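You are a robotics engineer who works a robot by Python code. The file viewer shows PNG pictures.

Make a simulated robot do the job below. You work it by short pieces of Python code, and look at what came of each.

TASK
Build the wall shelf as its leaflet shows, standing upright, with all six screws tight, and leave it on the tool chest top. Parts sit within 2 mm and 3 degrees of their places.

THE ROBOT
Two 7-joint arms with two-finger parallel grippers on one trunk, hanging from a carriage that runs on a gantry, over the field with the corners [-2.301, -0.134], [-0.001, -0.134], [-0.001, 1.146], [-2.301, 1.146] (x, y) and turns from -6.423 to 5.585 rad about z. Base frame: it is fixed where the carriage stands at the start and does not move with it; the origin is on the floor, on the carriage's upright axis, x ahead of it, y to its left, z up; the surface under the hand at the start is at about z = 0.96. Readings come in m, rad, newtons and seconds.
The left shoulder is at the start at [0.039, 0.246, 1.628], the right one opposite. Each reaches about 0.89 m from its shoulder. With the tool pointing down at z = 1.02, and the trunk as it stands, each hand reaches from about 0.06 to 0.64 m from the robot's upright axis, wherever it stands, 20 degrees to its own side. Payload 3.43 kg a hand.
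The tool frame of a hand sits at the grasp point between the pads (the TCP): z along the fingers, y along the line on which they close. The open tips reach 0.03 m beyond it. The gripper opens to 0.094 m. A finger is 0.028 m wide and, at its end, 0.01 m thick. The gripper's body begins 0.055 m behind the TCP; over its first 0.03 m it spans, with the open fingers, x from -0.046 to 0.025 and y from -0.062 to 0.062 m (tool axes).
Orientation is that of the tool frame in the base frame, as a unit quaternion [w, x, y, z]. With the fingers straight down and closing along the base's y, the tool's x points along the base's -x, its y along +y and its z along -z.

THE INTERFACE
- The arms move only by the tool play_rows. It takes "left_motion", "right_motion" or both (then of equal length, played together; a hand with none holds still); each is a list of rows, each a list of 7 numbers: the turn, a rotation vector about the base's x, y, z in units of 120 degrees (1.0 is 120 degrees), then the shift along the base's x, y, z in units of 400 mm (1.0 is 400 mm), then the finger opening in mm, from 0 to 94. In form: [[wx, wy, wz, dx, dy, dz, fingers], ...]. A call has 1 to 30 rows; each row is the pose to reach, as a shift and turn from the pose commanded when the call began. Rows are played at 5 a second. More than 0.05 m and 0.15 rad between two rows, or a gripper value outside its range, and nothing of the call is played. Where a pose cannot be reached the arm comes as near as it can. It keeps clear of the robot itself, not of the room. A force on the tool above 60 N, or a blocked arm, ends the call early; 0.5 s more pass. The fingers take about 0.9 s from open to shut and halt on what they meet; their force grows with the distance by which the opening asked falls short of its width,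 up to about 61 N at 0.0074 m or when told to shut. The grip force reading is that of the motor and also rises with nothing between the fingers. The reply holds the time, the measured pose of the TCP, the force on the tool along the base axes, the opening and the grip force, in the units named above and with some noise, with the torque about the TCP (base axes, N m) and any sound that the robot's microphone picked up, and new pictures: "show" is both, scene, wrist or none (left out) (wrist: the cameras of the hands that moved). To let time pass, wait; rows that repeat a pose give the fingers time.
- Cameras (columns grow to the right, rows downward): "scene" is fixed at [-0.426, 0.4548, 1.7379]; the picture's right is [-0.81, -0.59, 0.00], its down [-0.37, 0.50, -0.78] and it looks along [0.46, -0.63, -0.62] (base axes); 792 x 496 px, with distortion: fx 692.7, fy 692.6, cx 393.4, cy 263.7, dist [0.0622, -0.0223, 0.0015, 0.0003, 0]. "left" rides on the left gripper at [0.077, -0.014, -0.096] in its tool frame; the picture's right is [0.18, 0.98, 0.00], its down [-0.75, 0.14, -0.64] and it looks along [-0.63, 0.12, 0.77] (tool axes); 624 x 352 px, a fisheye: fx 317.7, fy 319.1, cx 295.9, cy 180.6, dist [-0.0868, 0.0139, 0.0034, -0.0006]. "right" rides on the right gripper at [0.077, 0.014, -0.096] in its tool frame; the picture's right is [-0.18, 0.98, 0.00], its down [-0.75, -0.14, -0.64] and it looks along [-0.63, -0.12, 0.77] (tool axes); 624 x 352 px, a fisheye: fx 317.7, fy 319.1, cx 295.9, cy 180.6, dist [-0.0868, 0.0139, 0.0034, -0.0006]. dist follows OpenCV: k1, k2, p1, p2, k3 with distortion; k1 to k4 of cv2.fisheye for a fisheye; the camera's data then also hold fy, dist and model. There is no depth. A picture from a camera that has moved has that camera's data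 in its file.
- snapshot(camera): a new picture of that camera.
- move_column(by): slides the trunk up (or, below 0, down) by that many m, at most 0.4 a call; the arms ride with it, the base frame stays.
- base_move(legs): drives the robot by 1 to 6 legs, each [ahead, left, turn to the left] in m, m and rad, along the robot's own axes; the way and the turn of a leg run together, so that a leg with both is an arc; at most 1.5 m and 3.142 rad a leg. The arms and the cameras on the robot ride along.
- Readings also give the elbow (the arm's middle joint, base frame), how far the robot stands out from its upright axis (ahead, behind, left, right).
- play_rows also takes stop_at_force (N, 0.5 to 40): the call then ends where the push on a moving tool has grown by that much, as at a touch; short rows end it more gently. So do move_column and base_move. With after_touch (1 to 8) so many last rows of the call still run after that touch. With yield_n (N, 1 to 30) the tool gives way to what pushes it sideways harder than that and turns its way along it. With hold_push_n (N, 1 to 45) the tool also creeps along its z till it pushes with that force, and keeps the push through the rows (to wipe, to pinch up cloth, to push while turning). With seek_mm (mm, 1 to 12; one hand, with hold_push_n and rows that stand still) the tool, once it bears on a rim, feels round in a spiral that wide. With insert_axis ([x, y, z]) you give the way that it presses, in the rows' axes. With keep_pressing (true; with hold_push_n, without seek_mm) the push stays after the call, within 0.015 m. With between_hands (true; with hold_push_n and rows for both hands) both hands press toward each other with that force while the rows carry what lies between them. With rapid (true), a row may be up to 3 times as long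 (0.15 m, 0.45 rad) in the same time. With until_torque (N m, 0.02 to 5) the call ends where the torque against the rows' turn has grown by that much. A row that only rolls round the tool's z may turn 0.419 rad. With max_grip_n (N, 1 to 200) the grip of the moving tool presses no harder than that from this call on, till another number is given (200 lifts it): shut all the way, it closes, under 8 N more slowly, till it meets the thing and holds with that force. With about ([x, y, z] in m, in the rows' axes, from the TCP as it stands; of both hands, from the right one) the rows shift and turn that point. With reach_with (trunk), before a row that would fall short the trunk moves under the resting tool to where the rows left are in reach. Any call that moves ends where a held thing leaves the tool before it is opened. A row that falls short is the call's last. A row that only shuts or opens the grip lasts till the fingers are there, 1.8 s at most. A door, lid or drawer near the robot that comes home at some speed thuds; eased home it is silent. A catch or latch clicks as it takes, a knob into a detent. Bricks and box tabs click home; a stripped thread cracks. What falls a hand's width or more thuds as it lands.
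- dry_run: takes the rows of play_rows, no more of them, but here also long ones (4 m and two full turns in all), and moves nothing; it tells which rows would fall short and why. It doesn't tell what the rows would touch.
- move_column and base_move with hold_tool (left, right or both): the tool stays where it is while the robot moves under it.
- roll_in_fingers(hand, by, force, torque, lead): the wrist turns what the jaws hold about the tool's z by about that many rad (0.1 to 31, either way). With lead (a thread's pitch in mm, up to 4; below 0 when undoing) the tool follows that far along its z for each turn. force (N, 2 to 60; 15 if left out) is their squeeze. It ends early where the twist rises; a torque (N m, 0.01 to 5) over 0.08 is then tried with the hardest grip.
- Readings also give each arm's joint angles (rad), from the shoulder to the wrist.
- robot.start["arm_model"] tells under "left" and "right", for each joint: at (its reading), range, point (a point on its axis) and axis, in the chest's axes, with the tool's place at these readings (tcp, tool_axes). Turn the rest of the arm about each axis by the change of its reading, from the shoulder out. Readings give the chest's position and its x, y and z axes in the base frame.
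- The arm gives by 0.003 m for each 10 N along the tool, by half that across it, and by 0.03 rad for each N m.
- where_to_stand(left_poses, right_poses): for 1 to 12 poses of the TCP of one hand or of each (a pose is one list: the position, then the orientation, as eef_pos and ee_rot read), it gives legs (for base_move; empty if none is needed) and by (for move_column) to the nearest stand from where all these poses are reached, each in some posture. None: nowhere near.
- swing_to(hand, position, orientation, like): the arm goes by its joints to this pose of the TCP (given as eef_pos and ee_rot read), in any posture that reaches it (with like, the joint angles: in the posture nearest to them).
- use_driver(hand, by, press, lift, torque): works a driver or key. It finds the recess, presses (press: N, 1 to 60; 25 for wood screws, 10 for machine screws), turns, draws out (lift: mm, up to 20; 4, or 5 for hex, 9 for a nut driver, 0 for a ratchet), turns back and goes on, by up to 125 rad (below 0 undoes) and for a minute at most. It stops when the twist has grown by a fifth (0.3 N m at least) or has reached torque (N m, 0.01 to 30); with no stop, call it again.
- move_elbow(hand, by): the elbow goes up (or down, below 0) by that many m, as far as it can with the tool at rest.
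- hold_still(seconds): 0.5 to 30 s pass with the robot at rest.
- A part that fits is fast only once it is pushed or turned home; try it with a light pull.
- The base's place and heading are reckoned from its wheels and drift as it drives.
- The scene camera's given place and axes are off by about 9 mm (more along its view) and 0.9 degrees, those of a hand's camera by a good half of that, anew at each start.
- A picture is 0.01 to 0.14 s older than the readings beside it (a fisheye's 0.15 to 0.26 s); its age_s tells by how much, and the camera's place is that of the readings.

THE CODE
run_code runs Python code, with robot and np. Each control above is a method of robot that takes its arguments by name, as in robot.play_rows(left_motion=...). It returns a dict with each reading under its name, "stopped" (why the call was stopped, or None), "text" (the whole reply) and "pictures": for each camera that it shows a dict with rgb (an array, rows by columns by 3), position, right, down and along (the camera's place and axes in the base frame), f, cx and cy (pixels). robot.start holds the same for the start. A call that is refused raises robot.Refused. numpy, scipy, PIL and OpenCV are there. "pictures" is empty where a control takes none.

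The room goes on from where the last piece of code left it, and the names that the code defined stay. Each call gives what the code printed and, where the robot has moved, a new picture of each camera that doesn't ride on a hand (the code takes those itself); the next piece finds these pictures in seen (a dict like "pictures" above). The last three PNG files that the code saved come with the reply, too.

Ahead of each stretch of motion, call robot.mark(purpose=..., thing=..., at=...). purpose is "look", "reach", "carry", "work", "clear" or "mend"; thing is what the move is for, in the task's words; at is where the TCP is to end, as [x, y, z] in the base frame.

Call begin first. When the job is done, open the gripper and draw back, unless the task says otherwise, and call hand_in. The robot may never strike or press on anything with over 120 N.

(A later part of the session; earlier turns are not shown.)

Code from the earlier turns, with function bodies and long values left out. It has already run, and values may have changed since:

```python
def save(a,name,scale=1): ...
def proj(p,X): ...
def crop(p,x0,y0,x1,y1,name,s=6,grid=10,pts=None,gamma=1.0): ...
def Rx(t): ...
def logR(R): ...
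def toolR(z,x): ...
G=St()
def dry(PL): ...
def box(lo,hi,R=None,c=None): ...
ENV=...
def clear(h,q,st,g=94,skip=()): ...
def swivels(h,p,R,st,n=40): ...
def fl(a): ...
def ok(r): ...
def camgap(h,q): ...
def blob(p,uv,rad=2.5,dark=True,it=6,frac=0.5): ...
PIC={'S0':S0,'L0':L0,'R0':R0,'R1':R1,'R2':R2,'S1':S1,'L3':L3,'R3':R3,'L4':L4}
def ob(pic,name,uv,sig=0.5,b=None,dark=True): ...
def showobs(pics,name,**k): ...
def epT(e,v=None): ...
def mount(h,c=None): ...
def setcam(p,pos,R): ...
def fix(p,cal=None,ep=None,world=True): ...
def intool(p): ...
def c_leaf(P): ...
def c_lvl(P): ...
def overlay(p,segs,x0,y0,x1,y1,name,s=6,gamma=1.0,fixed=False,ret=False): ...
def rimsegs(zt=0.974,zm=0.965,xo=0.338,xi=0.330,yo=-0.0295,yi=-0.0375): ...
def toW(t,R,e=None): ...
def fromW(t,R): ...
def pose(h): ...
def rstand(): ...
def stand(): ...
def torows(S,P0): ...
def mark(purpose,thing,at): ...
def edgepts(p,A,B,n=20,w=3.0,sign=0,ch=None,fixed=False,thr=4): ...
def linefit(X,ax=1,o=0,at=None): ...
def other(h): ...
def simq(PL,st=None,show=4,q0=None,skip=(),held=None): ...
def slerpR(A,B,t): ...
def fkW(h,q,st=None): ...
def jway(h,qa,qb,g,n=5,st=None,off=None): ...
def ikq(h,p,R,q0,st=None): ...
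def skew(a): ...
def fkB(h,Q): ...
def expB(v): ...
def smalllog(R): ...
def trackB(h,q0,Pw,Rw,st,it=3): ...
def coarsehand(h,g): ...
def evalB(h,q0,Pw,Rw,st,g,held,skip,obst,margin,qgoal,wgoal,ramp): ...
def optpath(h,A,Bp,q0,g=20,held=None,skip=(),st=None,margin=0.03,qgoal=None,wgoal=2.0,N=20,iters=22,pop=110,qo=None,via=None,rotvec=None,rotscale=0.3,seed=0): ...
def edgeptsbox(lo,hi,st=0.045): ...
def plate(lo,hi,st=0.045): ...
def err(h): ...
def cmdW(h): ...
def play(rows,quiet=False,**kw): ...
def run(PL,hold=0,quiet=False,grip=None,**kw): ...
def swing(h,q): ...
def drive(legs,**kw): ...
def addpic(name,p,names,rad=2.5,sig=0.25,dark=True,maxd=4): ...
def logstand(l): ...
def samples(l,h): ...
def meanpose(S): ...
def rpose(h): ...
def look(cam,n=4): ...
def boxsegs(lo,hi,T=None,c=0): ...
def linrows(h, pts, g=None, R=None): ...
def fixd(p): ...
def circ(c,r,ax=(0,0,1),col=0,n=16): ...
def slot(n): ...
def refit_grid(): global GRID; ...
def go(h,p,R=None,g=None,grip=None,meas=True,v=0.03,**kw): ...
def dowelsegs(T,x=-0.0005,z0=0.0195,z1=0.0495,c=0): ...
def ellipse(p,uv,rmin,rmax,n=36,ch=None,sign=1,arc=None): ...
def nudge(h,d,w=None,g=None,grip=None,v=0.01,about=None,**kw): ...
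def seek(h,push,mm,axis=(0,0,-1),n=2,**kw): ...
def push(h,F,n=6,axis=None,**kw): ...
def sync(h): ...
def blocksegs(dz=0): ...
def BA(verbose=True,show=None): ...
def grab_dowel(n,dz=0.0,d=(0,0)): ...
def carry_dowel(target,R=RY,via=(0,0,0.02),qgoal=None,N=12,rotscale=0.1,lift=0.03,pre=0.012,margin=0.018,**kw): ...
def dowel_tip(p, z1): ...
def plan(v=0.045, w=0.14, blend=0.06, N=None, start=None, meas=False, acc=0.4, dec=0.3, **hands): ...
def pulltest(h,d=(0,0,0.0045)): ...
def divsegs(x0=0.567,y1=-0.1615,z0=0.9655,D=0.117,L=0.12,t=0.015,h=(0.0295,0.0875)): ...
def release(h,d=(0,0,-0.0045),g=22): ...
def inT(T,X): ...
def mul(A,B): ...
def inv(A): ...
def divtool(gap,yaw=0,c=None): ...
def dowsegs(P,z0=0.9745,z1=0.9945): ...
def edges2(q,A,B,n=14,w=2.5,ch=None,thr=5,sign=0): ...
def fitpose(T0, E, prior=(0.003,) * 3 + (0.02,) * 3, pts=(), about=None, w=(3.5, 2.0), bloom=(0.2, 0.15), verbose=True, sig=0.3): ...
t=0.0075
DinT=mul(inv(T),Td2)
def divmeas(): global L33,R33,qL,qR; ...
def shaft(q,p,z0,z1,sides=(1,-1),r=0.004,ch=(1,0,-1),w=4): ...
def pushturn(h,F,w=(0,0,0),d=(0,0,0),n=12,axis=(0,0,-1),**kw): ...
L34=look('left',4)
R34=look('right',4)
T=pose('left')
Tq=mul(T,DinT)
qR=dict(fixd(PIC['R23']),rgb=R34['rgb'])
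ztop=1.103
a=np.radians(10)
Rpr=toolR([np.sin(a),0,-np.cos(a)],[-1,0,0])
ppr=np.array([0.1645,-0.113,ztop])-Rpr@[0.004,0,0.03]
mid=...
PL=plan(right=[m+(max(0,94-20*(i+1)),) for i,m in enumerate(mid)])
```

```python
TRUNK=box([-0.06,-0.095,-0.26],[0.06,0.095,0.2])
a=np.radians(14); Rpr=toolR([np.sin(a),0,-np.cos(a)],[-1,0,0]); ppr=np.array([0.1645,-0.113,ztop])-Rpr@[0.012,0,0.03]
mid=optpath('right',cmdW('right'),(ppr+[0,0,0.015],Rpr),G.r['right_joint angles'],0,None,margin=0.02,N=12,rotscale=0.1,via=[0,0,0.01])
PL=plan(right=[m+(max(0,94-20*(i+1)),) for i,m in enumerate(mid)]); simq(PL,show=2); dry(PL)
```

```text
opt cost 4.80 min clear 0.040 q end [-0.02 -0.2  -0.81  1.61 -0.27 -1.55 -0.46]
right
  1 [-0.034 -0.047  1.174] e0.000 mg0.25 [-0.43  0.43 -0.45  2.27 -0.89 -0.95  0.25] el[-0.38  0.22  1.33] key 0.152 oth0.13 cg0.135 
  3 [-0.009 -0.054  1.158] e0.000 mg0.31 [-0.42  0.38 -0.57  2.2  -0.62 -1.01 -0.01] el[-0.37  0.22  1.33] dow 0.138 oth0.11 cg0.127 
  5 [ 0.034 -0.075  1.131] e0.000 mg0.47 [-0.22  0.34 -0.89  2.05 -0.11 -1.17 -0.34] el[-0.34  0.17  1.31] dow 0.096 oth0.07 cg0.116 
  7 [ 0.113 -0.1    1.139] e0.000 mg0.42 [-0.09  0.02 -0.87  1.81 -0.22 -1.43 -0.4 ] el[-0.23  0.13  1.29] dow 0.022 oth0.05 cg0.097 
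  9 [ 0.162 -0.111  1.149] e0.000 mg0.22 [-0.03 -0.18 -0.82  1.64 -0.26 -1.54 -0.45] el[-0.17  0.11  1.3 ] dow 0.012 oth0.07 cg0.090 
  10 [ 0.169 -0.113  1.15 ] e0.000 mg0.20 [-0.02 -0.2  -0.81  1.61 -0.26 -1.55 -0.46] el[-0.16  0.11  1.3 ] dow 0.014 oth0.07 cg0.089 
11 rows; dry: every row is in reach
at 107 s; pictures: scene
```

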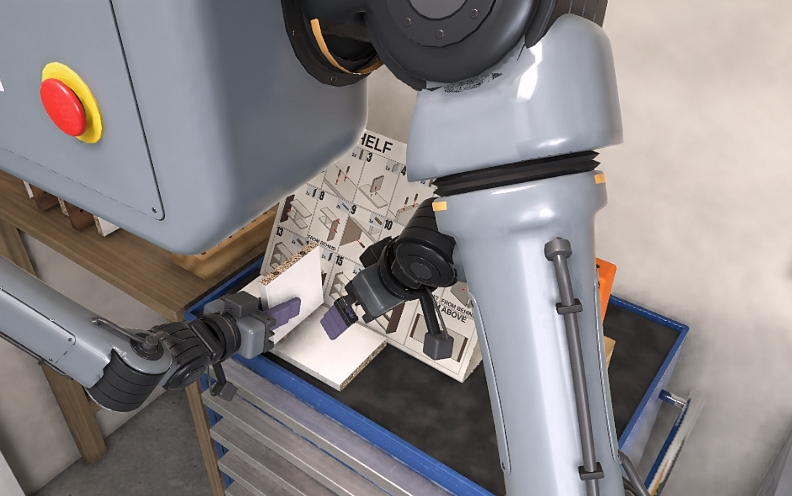

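```python
Wr=[([0.05,-0.075,1.175],slerpR(cmdW('right')[1],Rpr,0.5),30),(ppr+[0,0,0.012],Rpr,0)]
pl,Rl_=cmdW('left')
PL=plan(right=Wr,left=[(pl+[0,0.001,0.007],Rx(-0.03)@Rl_,0,0.002),(pl+[0,0.001,0.0072],Rx(-0.03)@Rl_,30)]); simq({'right':PL['right']},show=3); d_=dry(PL)
mark('work','divider',ppr-[0,0,0.008])
if 'every row' in d_['text']:
    r=ok(run(PL,hold=2)); G.held['left']=None; sync('left')
    R35=look('right',4); L35=look('left',4); T=pose('right')
    overlay(R35,boxsegs([0.157,-0.172,0.984],[0.172,-0.055,1.103])+[(T[0]+T[1]@[0.012,0,0.03],T[0]+T[1]@[0.012,0,0.03]-[0,0,0.012],4)],100,0,520,280,'r.png',3); crop(L35,240,0,400,110,'l.png',5,gamma=0.7)
```

```text
right
  2 [ 0.029 -0.068  1.177] e0.000 mg0.05 [-0.09  0.21 -0.62  2.08 -1.42 -1.15  0.77] el[-0.3   0.12  1.29] dow 0.110 oth0.09 cg0.128 
  3 [ 0.071 -0.081  1.17 ] e0.017 mg0.00 [ 0.13  0.13 -0.8   1.9  -1.47 -1.18  0.97] el[-0.27  0.05  1.3 ] dow 0.070 oth0.07 cg0.130 
  4 [ 0.111 -0.094  1.161] e0.016 mg0.00 [ 0.29  0.04 -0.94  1.71 -1.47 -1.15  1.05] el[-0.23  0.    1.31] dow 0.038 oth0.07 cg0.134 
  5 [ 0.142 -0.104  1.153] e0.005 mg0.00 [ 0.38 -0.05 -1.    1.55 -1.47 -1.15  1.04] el[-0.2  -0.02  1.32] dow 0.021 oth0.07 cg0.134 
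  7 [ 0.169 -0.113  1.147] e0.000 mg0.03 [ 0.44 -0.14 -1.03  1.39 -1.44 -1.14  0.98] el[-0.17 -0.03  1.34] dow 0.011 oth0.07 cg0.133 
8 rows; dry: every row is in reach
t 109.4 stopped: None
  > left_mean force: [0.35, 0.07, 0.22]
  > right_mean force: [0.44, -0.27, -0.29]
  > left joints allow a turn about the tool's z of: [3.665, -3.142]
  > right joints allow a turn about the tool's z of: [1.396, -4.887]
  > stops so far: 1
  right p [0.168, -0.1135, 1.1461] F [-0.8, 0.3, -0.3] T [0.05, 0.0, -0.01] open 0.0 gf 46.3 q [0.63, -0.086, -1.264, 1.412, -1.37, -0.923, 1.155] el [-0.1831, -0.085, 1.3622]
  left p [0.1651, -0.0758, 1.0315] F [0.6, 0.7, -0.2] T [0.0, -0.01, -0.01] open 0.0301 gf 0.0 q [-0.473, 0.34, -0.876, 1.426, 0.935, 0.278, 0.442] el [0.3259, 0.2741, 1.326]
  pose right [ 0.168  -0.1132  1.1466] err [-0.9 -0.2 -0.4  1.   4.2 -1.2]
  pose left [ 0.1644 -0.0757  1.0321] err [  0.    1.7 -13.9  31.   -5.3  -4.5]
at 109 s; pictures: scene, r.png, l.png
```

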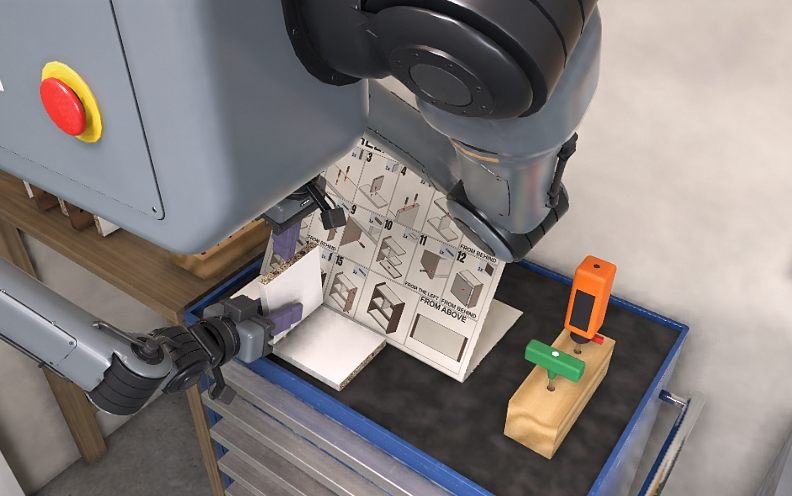

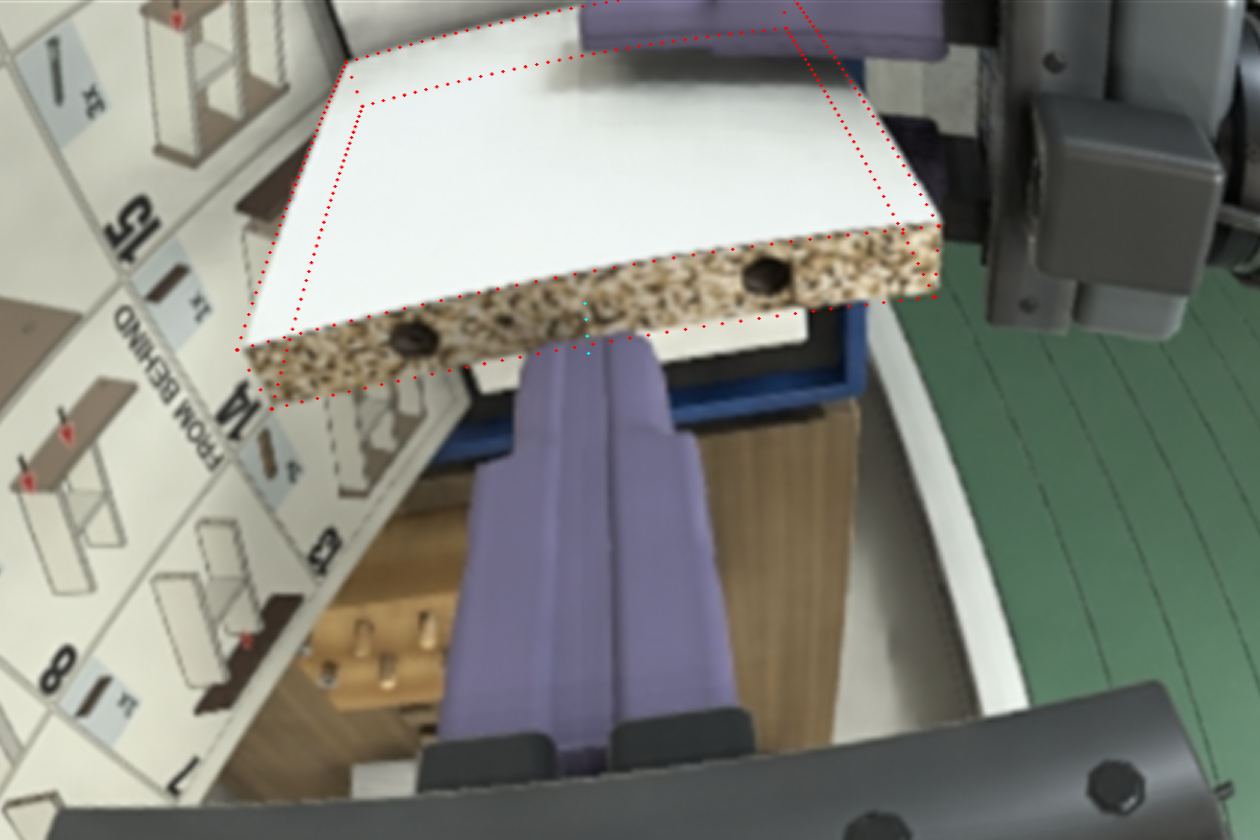

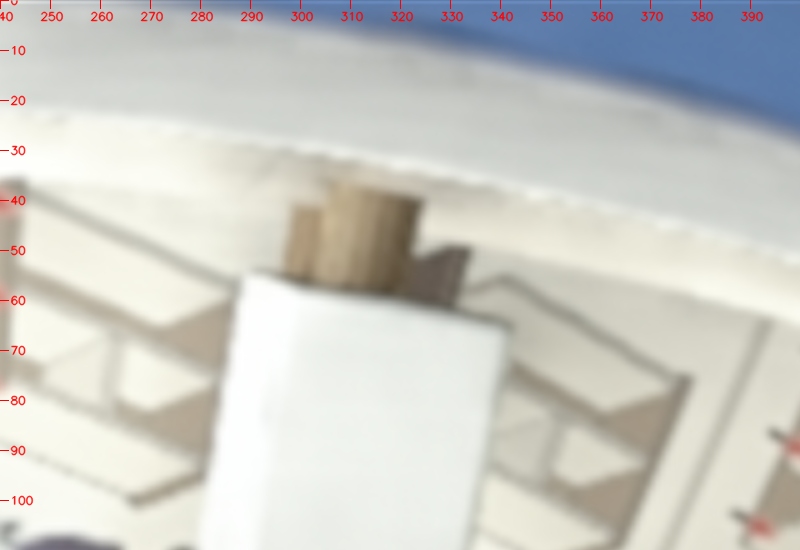

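```python
r=ok(nudge('right',[0.0005,0,-0.009],v=0.01,quiet=True))
r=pushturn('right',45,n=14)
L36=look('left',4); crop(L36,240,0,400,110,'l.png',5,gamma=0.7)
```

```text
t 113.2 stopped: None
  > left_mean force: [-0.13, -0.04, 0.06]
  > right_mean force: [-7.26, 3.79, 39.05]
  > right joints allow a turn about the tool's z of: [1.396, -4.887]
  > stops so far: 1
  right p [0.1703, -0.1153, 1.1347] F [-7.5, 2.4, 41.7] T [0.12, 0.48, 0.04] open 0.0 gf 46.6 q [0.623, -0.089, -1.278, 1.377, -1.314, -0.923, 1.1] el [-0.1821, -0.081, 1.3634]
  moved [ 1.5 -1.3 -3.6] now [ 0.1705 -0.1147  1.1347]
at 113 s; pictures: scene, l.png
```

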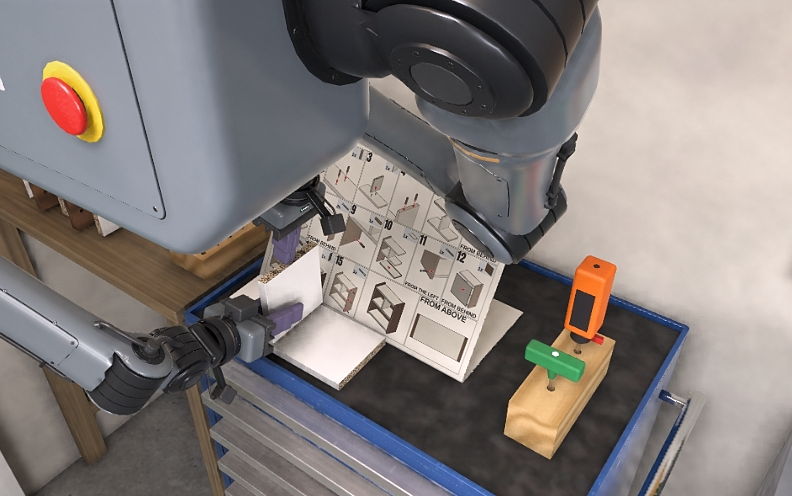

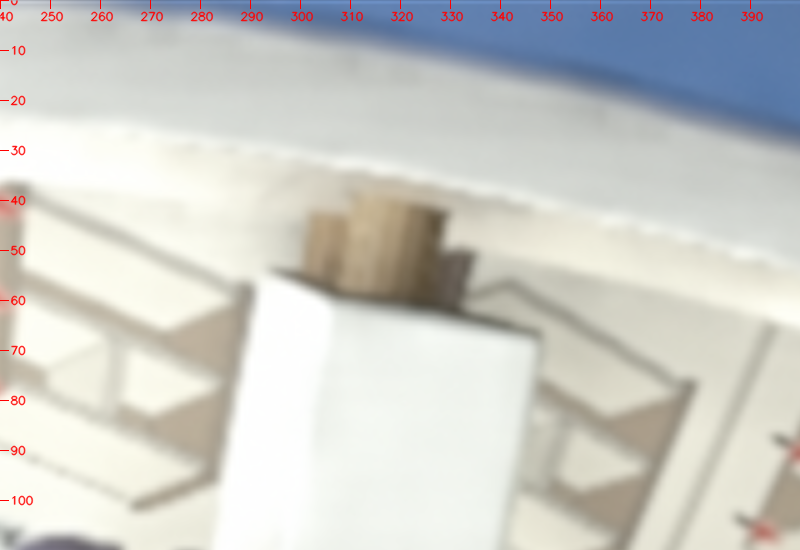

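```python
r=pushturn('right',45,d=[-0.0025,0.0008,0],n=8)
L37=look('left',4); crop(L37,240,0,400,110,'l.png',5,gamma=0.7)
```

```text
t 115.1 stopped: None
  > left_mean force: [0.08, -0.05, 0.04]
  > right_mean force: [-4.12, 3.08, 44.4]
  > right joints allow a turn about the tool's z of: [1.571, -4.887]
  > stops so far: 1
  right p [0.1698, -0.1151, 1.1347] F [-4.4, 3.5, 46.7] T [0.19, 0.43, -0.05] open 0.0 gf 46.2 q [0.62, -0.079, -1.279, 1.391, -1.302, -0.92, 1.093] el [-0.1864, -0.085, 1.3613]
  moved [-0.2  0.4  0. ] now [ 0.1703 -0.1143  1.1347]
at 115 s; pictures: scene, l.png
```

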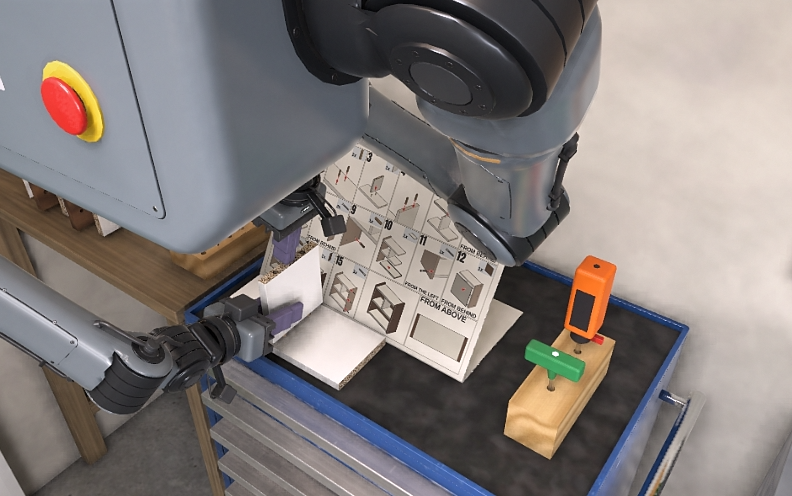

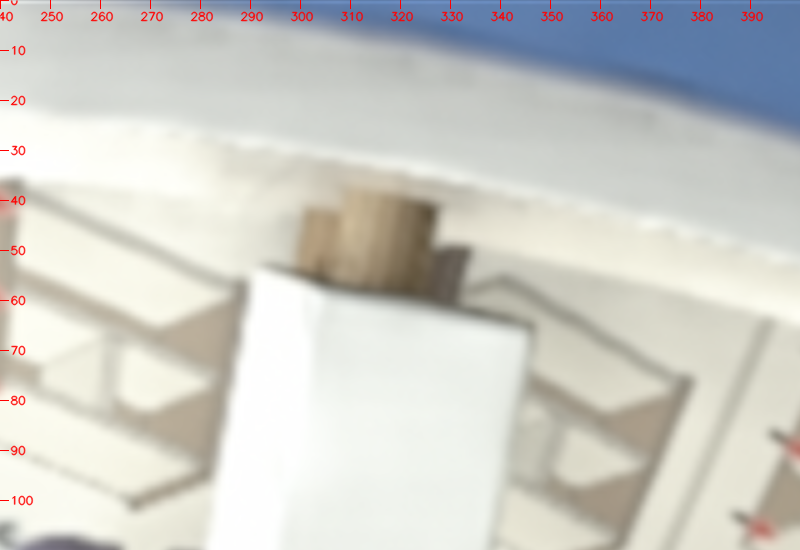

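```python
r=pushturn('right',45,d=[-0.003,0.002,0],n=8)
L37=look('left',4); crop(L37,240,0,400,110,'l.png',5,gamma=0.7)
```

```text
t 116.9 stopped: None
  > left_mean force: [0.19, -0.05, 0.21]
  > right_mean force: [0.64, -0.04, 45.23]
  > right joints allow a turn about the tool's z of: [1.92, -4.887]
  > stops so far: 1
  right p [0.1701, -0.1152, 1.1341] F [0.7, 0.1, 44.9] T [0.05, 0.25, 0.0] open 0.0 gf 46.9 q [0.616, -0.068, -1.283, 1.405, -1.292, -0.922, 1.087] el [-0.1899, -0.0812, 1.3608]
  moved [-1.2  0.  -0.8] now [ 0.1691 -0.1143  1.134 ]
at 117 s; pictures: scene, l.png
```

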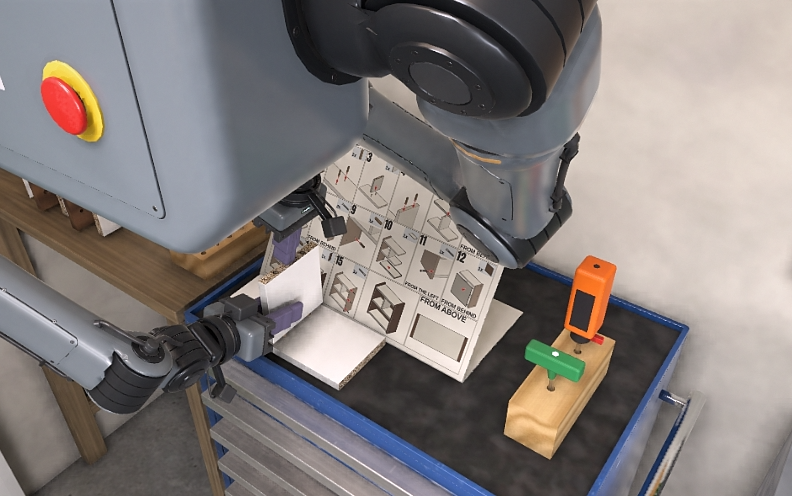

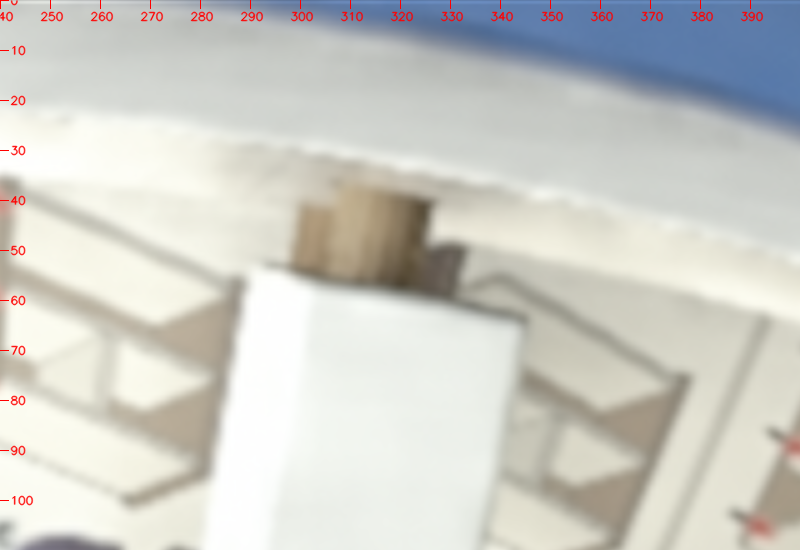

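```python
r=pushturn('right',45,n=1,keep_pressing=True)
r=ok(play({'left':[[0,0,0,0,0,0,0]]}))
r=pushturn('left',38,d=[0,0.003,0],n=14); print(r['right_eef_pos'],r['right_force'])
L38=look('left',4); crop(L38,240,0,400,110,'l.png',5,gamma=0.7); S38=look('scene',4); crop(S38,240,225,340,350,'s.png',7)
```

```text
t 117.3 stopped: None
  > right_still pressing with: 45
  > right joints allow a turn about the tool's z of: [1.92, -4.887]
  > stops so far: 1
  right p [0.1701, -0.1152, 1.1341] F [0.3, 0.0, 46.0] T [0.06, 0.22, -0.01] open 0.0 gf 46.7 q [0.616, -0.068, -1.283, 1.405, -1.292, -0.922, 1.087] el [-0.1899, -0.0812, 1.3608]
  moved [ 0.  0. -0.] now [ 0.1691 -0.1143  1.1339]
t 118.3 stopped: None
  > left_mean force: [0.65, -0.07, 0.03]
  > right_mean force: [0.54, -0.06, 44.78]
  > right_still pressing with: 45
  > left joints allow a turn about the tool's z of: [3.665, -3.142]
  > stops so far: 1
  left p [0.1665, -0.0781, 1.0318] F [1.4, 0.0, -0.2] T [0.1, -0.01, 0.02] open 0.0188 gf 60.6 q [-0.473, 0.34, -0.876, 1.424, 0.935, 0.279, 0.443] el [0.3259, 0.2741, 1.326]
t 121.4 stopped: None
  > left_mean force: [3.46, 1.63, 35.77]
  > right_mean force: [-1.48, 1.89, 42.07]
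  > right_still pressing with: 45
  > left joints allow a turn about the tool's z of: [3.84, -3.142]
  > stops so far: 1
  left p [0.1659, -0.0785, 1.0249] F [3.3, 2.1, 35.8] T [0.36, -0.01, -0.08] open 0.0188 gf 61.1 q [-0.466, 0.318, -0.867, 1.379, 0.935, 0.309, 0.461] el [0.3195, 0.2715, 1.328]
  moved [-0.4  0.  -7.3] now [ 0.1654 -0.0771  1.0247]
[0.1693, -0.1137, 1.1271] [-1.8, 1.8, 43.1]
at 121 s; pictures: scene, l.png, s.png
```

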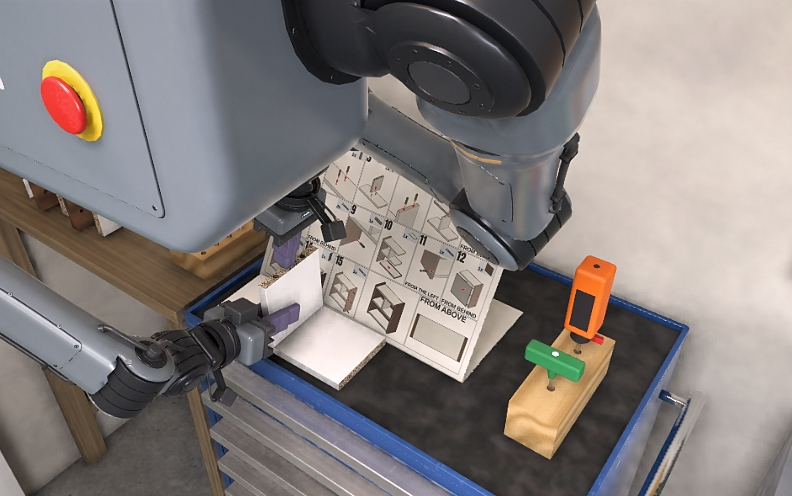

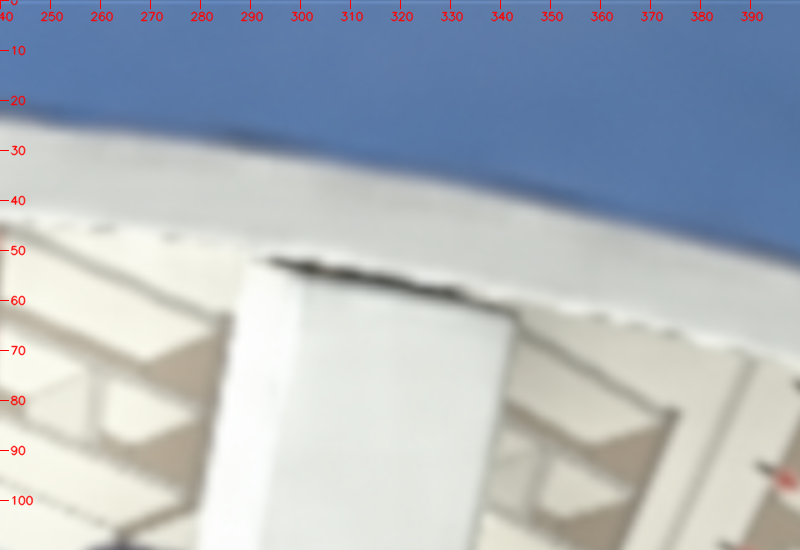

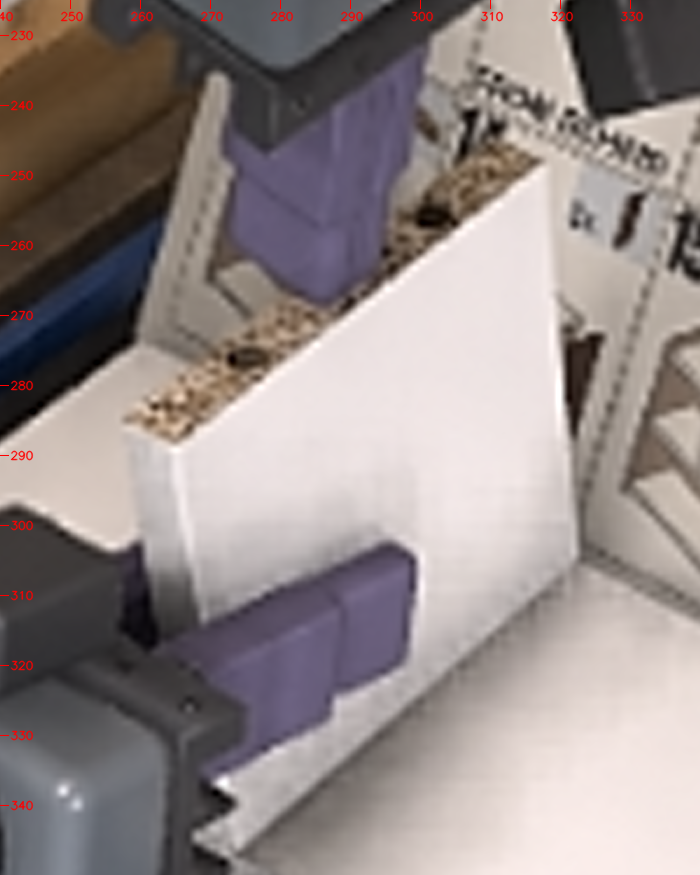

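```python
r=pushturn('left',45,d=[0.001,0.001,0],n=7); print(r['right_eef_pos'],r['right_force'])
L39=look('left',4); crop(L39,270,30,360,80,'l.png',10,gamma=0.7)
```

```text
t 123.2 stopped: None
  > left_mean force: [1.05, 1.43, 44.39]
  > right_mean force: [-0.93, 2.34, 42.58]
  > right_still pressing with: 45
  > left joints allow a turn about the tool's z of: [3.84, -3.142]
  > stops so far: 1
  left p [0.166, -0.0786, 1.0244] F [0.8, 0.1, 49.0] T [0.88, 0.0, 0.05] open 0.0188 gf 61.3 q [-0.466, 0.316, -0.866, 1.375, 0.934, 0.312, 0.464] el [0.3195, 0.2715, 1.328]
  moved [-0.   0.  -0.6] now [ 0.1654 -0.0771  1.0241]
[0.1694, -0.1138, 1.1267] [-1.4, 2.0, 42.9]
at 123 s; pictures: scene, l.png
```

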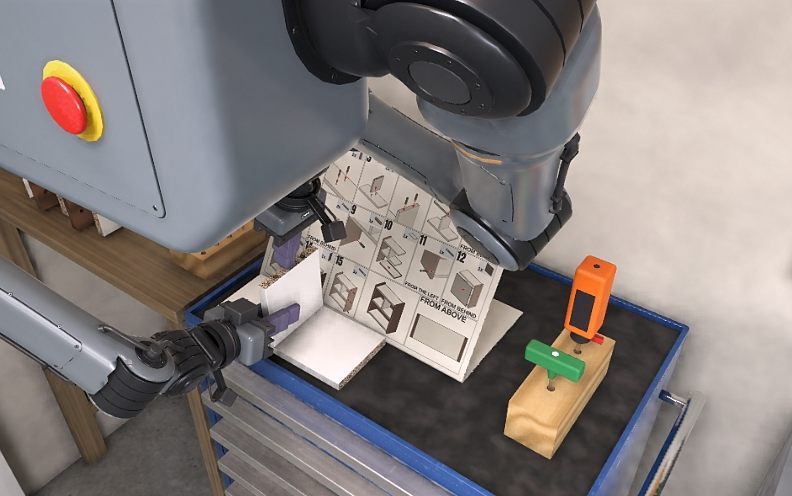

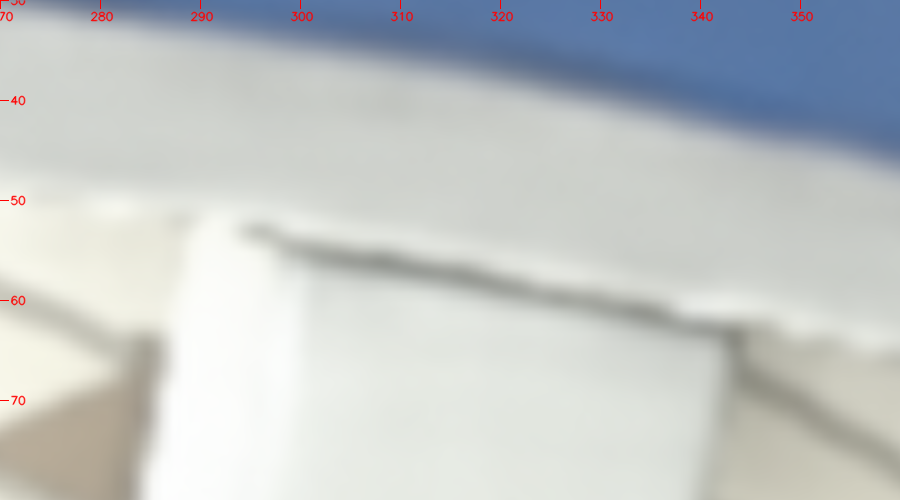

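```python
ENV['dow']=box([0.156,-0.172,0.9],[0.173,-0.053,1.095])
d=np.array([0.93,-0.37,0]); d/=np.linalg.norm(d); a=np.radians(22)
Robs=toolR(d*np.cos(a)+[0,0,-np.sin(a)],[0,0,-1]); camo=np.array([-0.125,-0.055,1.03]); pobs=camo-Robs@mount('right')[0]; print(pobs)
for q,mg,el in swivels('right',pobs,Robs,stand()): print(q,mg,el,clear('right',q,stand())[:2])
qv=setcam(R35,camo,Robs@mount('right')[1]); print(proj(qv,[[0.165,-0.14,1.104],[0.165,-0.082,1.104],[0.165,-0.17,1.094],[0.165,-0.053,1.094],[0.03,-0.17,1.11],[0.03,-0.04,1.11],[0.165,-0.11,1.14]]))
p0,R0_=pose('right'); upR=(p0+[-0.003,0,0.015],R0_); q1=ikq('right',*upR,G.r['right_joint angles'])
mid=optpath('right',upR,(pobs,Robs),q1,60,None,margin=0.025,N=16,via=[0,0,0.03])
PLr=plan(right=[upR+(0,0.008)]+[m+(min(94,10*(i+1)),) for i,m in enumerate(mid)],start={'right':(p0-[0.005,-0.003,0.014],R0_,0)}); simq(PLr,show=2)
```

```text
[-0.0201 -0.1109  1.0675]
[-0.3373 -0.35    0.4893  1.457  -1.4078 -0.5159 -0.6429] 0.05147686674058244 [-0.1511  0.2037  1.3149] ('rimF', np.float64(0.03393856444145592))
[-0.4208 -0.0051  0.0286  1.5408 -1.0653 -0.1797 -0.4196] 0.39635226482454455 [-0.2537  0.2288  1.3071] ('rimF', np.float64(0.03393845025273663))
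[-0.378   0.2883 -0.3282  1.5982 -0.7333  0.0197 -0.1921] 0.6896958136458967 [-0.3404  0.209   1.3136] ('rimF', np.float64(0.03393845212527402))
[-0.2684  0.4924 -0.633   1.6299 -0.4474  0.1179  0.003 ] 0.8833349871672638 [-0.3962  0.1707  1.3261] ('rimF', np.float64(0.033938454165342566))
[-0.1284  0.6193 -0.9062  1.6442 -0.2156  0.1593  0.1597] 0.8690542112793831 [-0.4275  0.1303  1.3389] ('rimF', np.float64(0.03393849194549255))
[ 0.6819  0.6284 -2.1918  1.6065  0.6749  0.0444  0.7612] 0.3738035887093436 [-0.4224 -0.0557  1.3932] ('rimF', np.float64(0.033938454589752434))
[ 0.19    0.7284 -1.4188  1.6464  0.1567  0.165   0.41  ] 0.8668917045576565 [-0.4505  0.0551  1.3615] ('rimF', np.float64(0.033938454926867284))
[ 0.3599  0.7299 -1.6768  1.6388  0.3278  0.143   0.5254] 0.8744550365875501 [-0.4494  0.0182  1.3722] ('rimF', np.float64(0.033938454200295995))
[[360.1799 150.8673]
 [418.0837 148.2672]
 [330.2608 142.7946]
 [446.6442 136.6767]
 [264.0669 217.2148]
 [471.8531 220.5872]
 [393.1001 184.9946]]
opt cost 2.78 min clear 0.024 q end [ 0.04  0.7  -1.19  1.65 -0.    0.17  0.3 ]
right
  1 [ 0.156 -0.115  1.144] e0.000 mg0.17 [ 0.6  -0.   -1.26  1.5  -1.29 -0.91  1.1 ] el[-0.21 -0.08  1.36] dow 0.017 oth0.08 cg0.154 
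  3 [ 0.103 -0.123  1.145] e0.000 mg0.56 [ 0.48  0.33 -1.22  1.79 -0.91 -0.76  0.84] el[-0.33 -0.05  1.34] dow 0.039 oth0.08 cg0.158 
  5 [ 0.059 -0.121  1.112] e0.000 mg0.69 [ 0.32  0.55 -1.24  1.83 -0.45 -0.48  0.51] el[-0.4   0.01  1.34] dow 0.057 oth0.05 cg0.165 
  7 [ 0.011 -0.116  1.087] e0.000 mg0.75 [ 0.15  0.68 -1.22  1.76 -0.15 -0.11  0.35] el[-0.44  0.06  1.35] leaf 0.048 oth0.07 cg0.180 
  9 [-0.016 -0.112  1.07 ] e0.000 mg0.85 [ 0.06  0.7  -1.2   1.67 -0.01  0.13  0.31] el[-0.45  0.08  1.35] rimF 0.039 oth0.09 cg0.188 
  10 [-0.02  -0.111  1.068] e0.000 mg0.86 [ 0.05  0.7  -1.2   1.65  0.01  0.17  0.31] el[-0.45  0.09  1.35] rimF 0.034 oth0.10 cg0.189
at 123 s; pictures: none, as the robot has not moved
```

```python
import inspect
names=['look','fix','fixd','intool','proj','onz','onplane','tri','crop','tiles','save','overlay','boxsegs','circ','dowelsegs','dowsegs','blob','ellipse','edgepts','linefit','edges2','fitpose','shaft','dowel_tip','pose','cmdW','err','sync','stand','mul','inv','toolR','slerpR','plan','run','ok','play','linrows','go','nudge','seek','push','pushturn','pulltest','release','grab_dowel','carry_dowel','swing','drive','legto','mark','took','ik','ikq','fkW','swivels','optpath','simq','dry','box','plate','slot']
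print(G.r['text'])
print(G.grip, G.held['left'] is not None, G.held['right'] is not None)
print('R',pose('right'),cmdW('right')); print('L',pose('left'),cmdW('left'))
P0,S=PLr['right']; print(P0); print([ (s[0].round(3),round(s[2])) for s in S])
dry(PLr)
ps=look('scene'); pl=look('left'); pr=look('right')
save(ps['rgb'],'s.png',1.5); save(pl['rgb'],'l.png',2); save(pr['rgb'],'r.png',2)
```

```text
time_s: 123.2
left_eef_pos: [0.166, -0.0786, 1.0244]
left_ee_rot: [0.43, 0.562, 0.564, -0.425]
left_force: [0.8, 0.1, 49.0]
left_mean force: [1.05, 1.43, 44.39]
left_ft_torque: [0.88, 0.0, 0.05]
left_opening: 0.0188
left_grasp_force: 61.3
left_joint angles: [-0.466, 0.316, -0.866, 1.375, 0.934, 0.312, 0.464]
left_elbow: [0.3195, 0.2715, 1.328]
right_eef_pos: [0.1694, -0.1138, 1.1267]
right_ee_rot: [0.125, -0.004, 0.992, -0.002]
right_force: [-1.4, 2.0, 42.9]
right_mean force: [-0.93, 2.34, 42.58]
right_still pressing with: 45
right_ft_torque: [0.03, 0.26, -0.01]
right_opening: 0.0
right_grasp_force: 46.6
right_joint angles: [0.611, -0.065, -1.295, 1.393, -1.26, -0.92, 1.063]
right_elbow: [-0.1916, -0.0804, 1.3604]
left joints allow a turn about the tool's z of: [3.84, -3.142]
trunk travel left (down, up): [-0.781, 0.0]
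robot x, y, heading: [-0.007, 0.169, -1.523]
stands out: [0.406, 0.169, 0.414, 0.306]
chest position: [-0.0067, 0.1673, 1.6291]
chest axes: [[0.0418, -0.9991, 0.0021], [0.9991, 0.0418, 0.0016], [-0.0017, 0.002, 1.0]]
stops so far: 1
{'left': np.float64(0.0), 'right': np.float64(0.0)} False False
R (array([ 0.1694, -0.1132,  1.1268]), array([[-0.9684, -0.0011,  0.2495],
       [-0.0024,  1.    , -0.0048],
       [-0.2495, -0.0053, -0.9684]])) (array([ 0.1691, -0.1143,  1.1339]), array([[-0.9676, -0.0013,  0.2525],
       [-0.0027,  1.    , -0.0051],
       [-0.2525, -0.0056, -0.9676]]))
L (array([ 0.1654, -0.0771,  1.0241]), array([[ 0.0015,  1.    ,  0.0032],
       [ 0.2698,  0.0027, -0.9629],
       [-0.9629,  0.0023, -0.2698]])) (array([ 0.1654, -0.0771,  1.0241]), array([[ 0.0015,  1.    ,  0.0032],
       [ 0.2698,  0.0027, -0.9629],
       [-0.9629,  0.0023, -0.2698]]))
(array([ 0.1644, -0.1102,  1.1128]), array([[-0.9684, -0.0011,  0.2495],
       [-0.0024,  1.    , -0.0048],
       [-0.2495, -0.0053, -0.9684]]), 0)
[(array([ 0.165, -0.111,  1.125]), 0), (array([ 0.156, -0.115,  1.144]), 6), (array([ 0.129, -0.12 ,  1.149]), 23), (array([ 0.103, -0.123,  1.145]), 43), (array([ 0.082, -0.122,  1.128]), 67), (array([ 0.059, -0.121,  1.112]), 89), (array([ 0.035, -0.119,  1.099]), 94), (array([ 0.011, -0.116,  1.087]), 94), (array([-0.006, -0.114,  1.077]), 94), (array([-0.016, -0.112,  1.07 ]), 94), (array([-0.02 , -0.111,  1.068]), 94)]
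11 rows; dry: every row is in reach
at 123 s; pictures: scene, s.png, l.png, r.png
```

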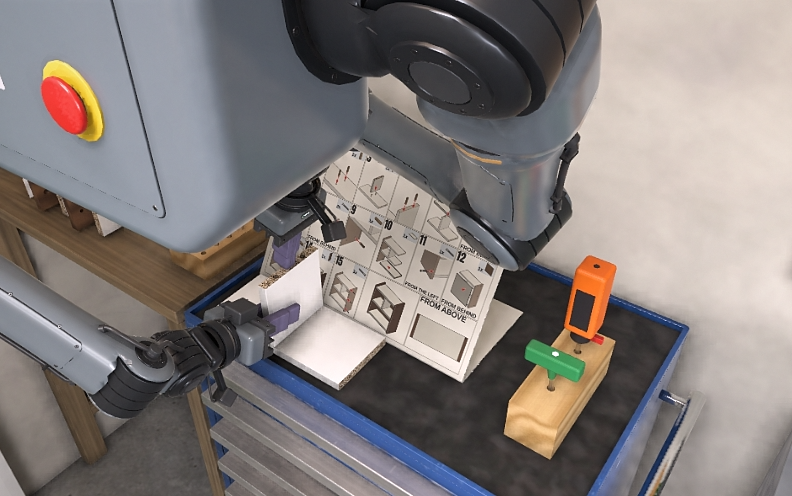

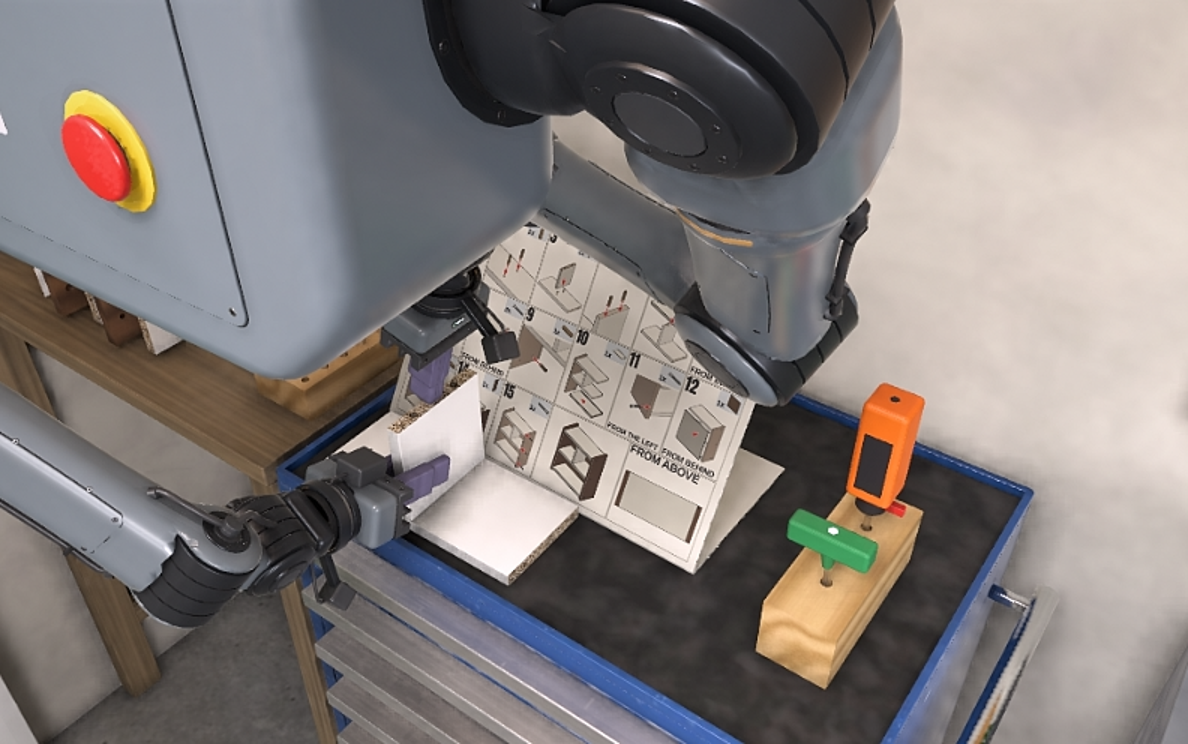

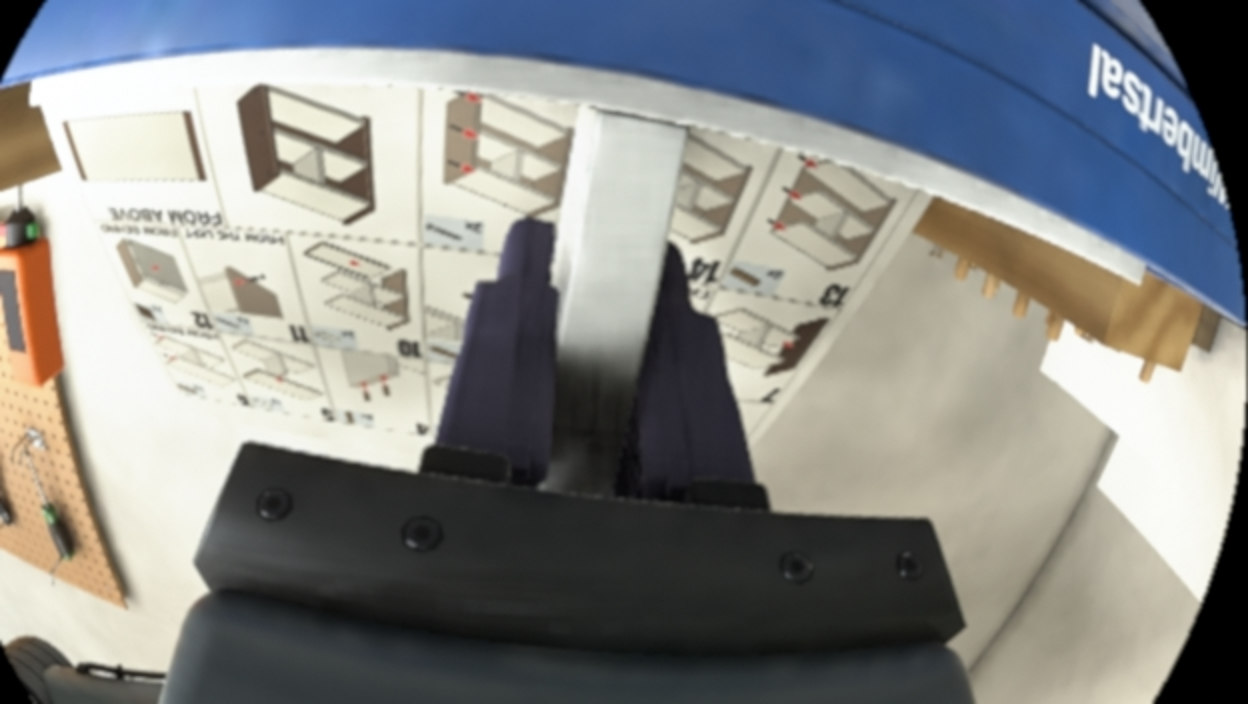

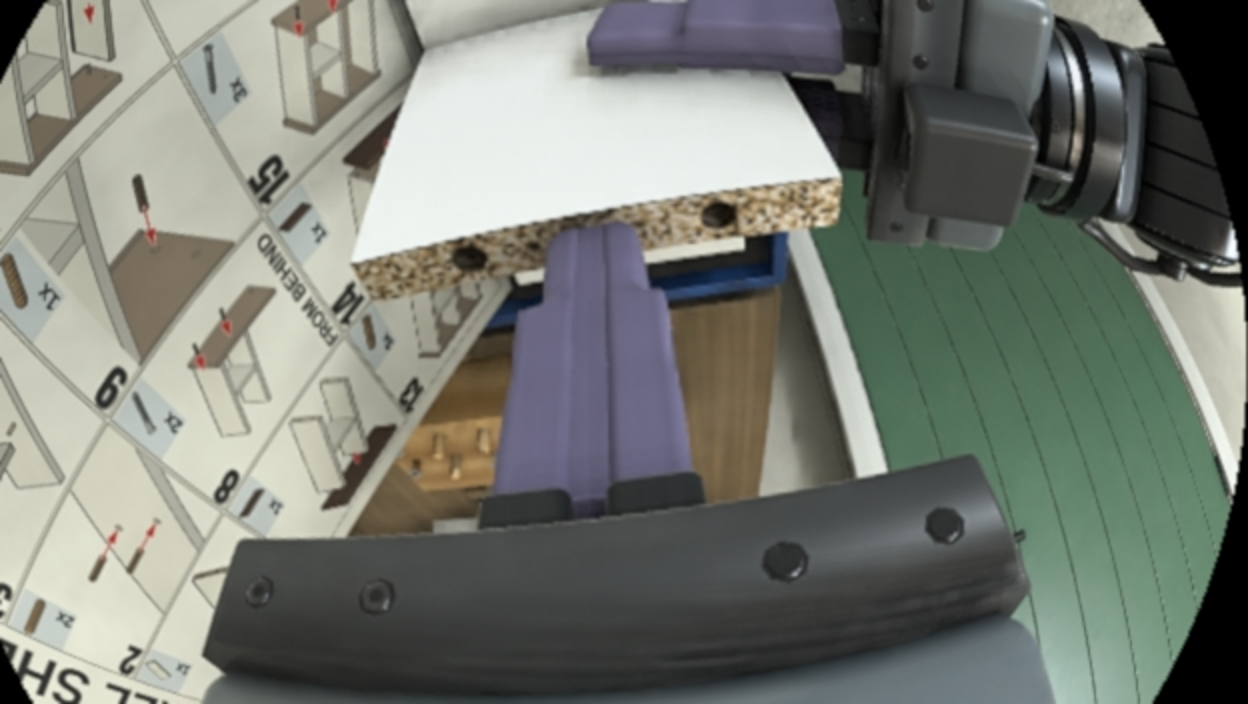

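```python
import glob,os
print(sorted(glob.glob('*.png'),key=os.path.getmtime))
for l in G.log[-5:]: print(l['time_s'],l['left_eef_pos'],l['left_force'],l['right_eef_pos'],l['right_force'])
p0,R0_=cmdW('left'); n=len(PLr['right'][1])
SL=[(p0+np.array([0,0,0.011])*min(1,(i+1)/3),R0_,0) for i in range(n)]
PL={'right':PLr['right'],'left':((p0,R0_,0),SL)}
mark('clear','divider',pobs)
r=ok(run(PL,hold=2)); sync('right'); print(r['text'])
```

```text
['scene.png', 'left.png', 'right.png', 'leaf.png', 'a.png', 'c.png', 'b.png', 's.png', 'l.png', 'r.png']
116.9 [0.1657, -0.078, 1.0325] [-0.3, -0.3, 1.1] [0.1701, -0.1152, 1.1341] [0.7, 0.1, 44.9]
117.3 [0.1657, -0.078, 1.0325] [0.0, -0.5, 0.3] [0.1701, -0.1152, 1.1341] [0.3, 0.0, 46.0]
118.3 [0.1665, -0.0781, 1.0318] [1.4, 0.0, -0.2] [0.1701, -0.1151, 1.1341] [1.2, 0.0, 42.8]
121.4 [0.1659, -0.0785, 1.0249] [3.3, 2.1, 35.8] [0.1693, -0.1137, 1.1271] [-1.8, 1.8, 43.1]
123.2 [0.166, -0.0786, 1.0244] [0.8, 0.1, 49.0] [0.1694, -0.1138, 1.1267] [-1.4, 2.0, 42.9]
t 126.7 stopped: None
  > left_mean force: [0.69, 0.81, 9.21]
  > right_mean force: [-0.04, -0.01, 0.15]
  > left joints allow a turn about the tool's z of: [3.665, -3.142]
  > right joints allow a turn about the tool's z of: [3.491, -3.84]
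  > stops so far: 1
  right p [-0.0219, -0.1134, 1.062] F [-0.3, -0.2, -0.3] T [-0.03, 0.02, 0.04] open 0.0936 gf 0.1 q [0.042, 0.691, -1.176, 1.63, -0.028, 0.175, 0.297] el [-0.4433, 0.0845, 1.3492]
  left p [0.1661, -0.0734, 1.0263] F [1.8, 1.0, 12.7] T [0.56, 0.08, -0.43] open 0.0188 gf 60.8 q [-0.473, 0.325, -0.866, 1.388, 0.93, 0.309, 0.459] el [0.3174, 0.2728, 1.3279]
  pose right [-0.0219 -0.1114  1.062 ] err [ -6.4   3.6 -26.6   7.5  11.3  10.1]
  pose left [ 0.1659 -0.0733  1.0254] err [ 0.5  3.8 -9.7  4.9 -1.4 -4.2]
time_s: 126.7
left_eef_pos: [0.1661, -0.0734, 1.0263]
left_ee_rot: [0.428, 0.564, 0.564, -0.424]
left_force: [1.8, 1.0, 12.7]
left_mean force: [0.69, 0.81, 9.21]
left_ft_torque: [0.56, 0.08, -0.43]
left_opening: 0.0188
left_grasp_force: 60.8
left_joint angles: [-0.473, 0.325, -0.866, 1.388, 0.93, 0.309, 0.459]
left_elbow: [0.3174, 0.2728, 1.3279]
right_eef_pos: [-0.0219, -0.1134, 1.062]
right_ee_rot: [0.546, 0.151, 0.818, -0.1]
right_force: [-0.3, -0.2, -0.3]
right_mean force: [-0.04, -0.01, 0.15]
right_ft_torque: [-0.03, 0.02, 0.04]
right_opening: 0.0936
right_grasp_force: 0.1
right_joint angles: [0.042, 0.691, -1.176, 1.63, -0.028, 0.175, 0.297]
right_elbow: [-0.4433, 0.0845, 1.3492]
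left joints allow a turn about the tool's z of: [3.665, -3.142]
right joints allow a turn about the tool's z of: [3.491, -3.84]
trunk travel left (down, up): [-0.781, 0.0]
robot x, y, heading: [-0.007, 0.169, -1.523]
stands out: [0.345, 0.172, 0.416, 0.521]
chest position: [-0.0071, 0.1679, 1.6296]
chest axes: [[0.0418, -0.9991, 0.0002], [0.9991, 0.0418, 0.0003], [-0.0003, 0.0002, 1.0]]
stops so far: 1
at 127 s; pictures: scene
```

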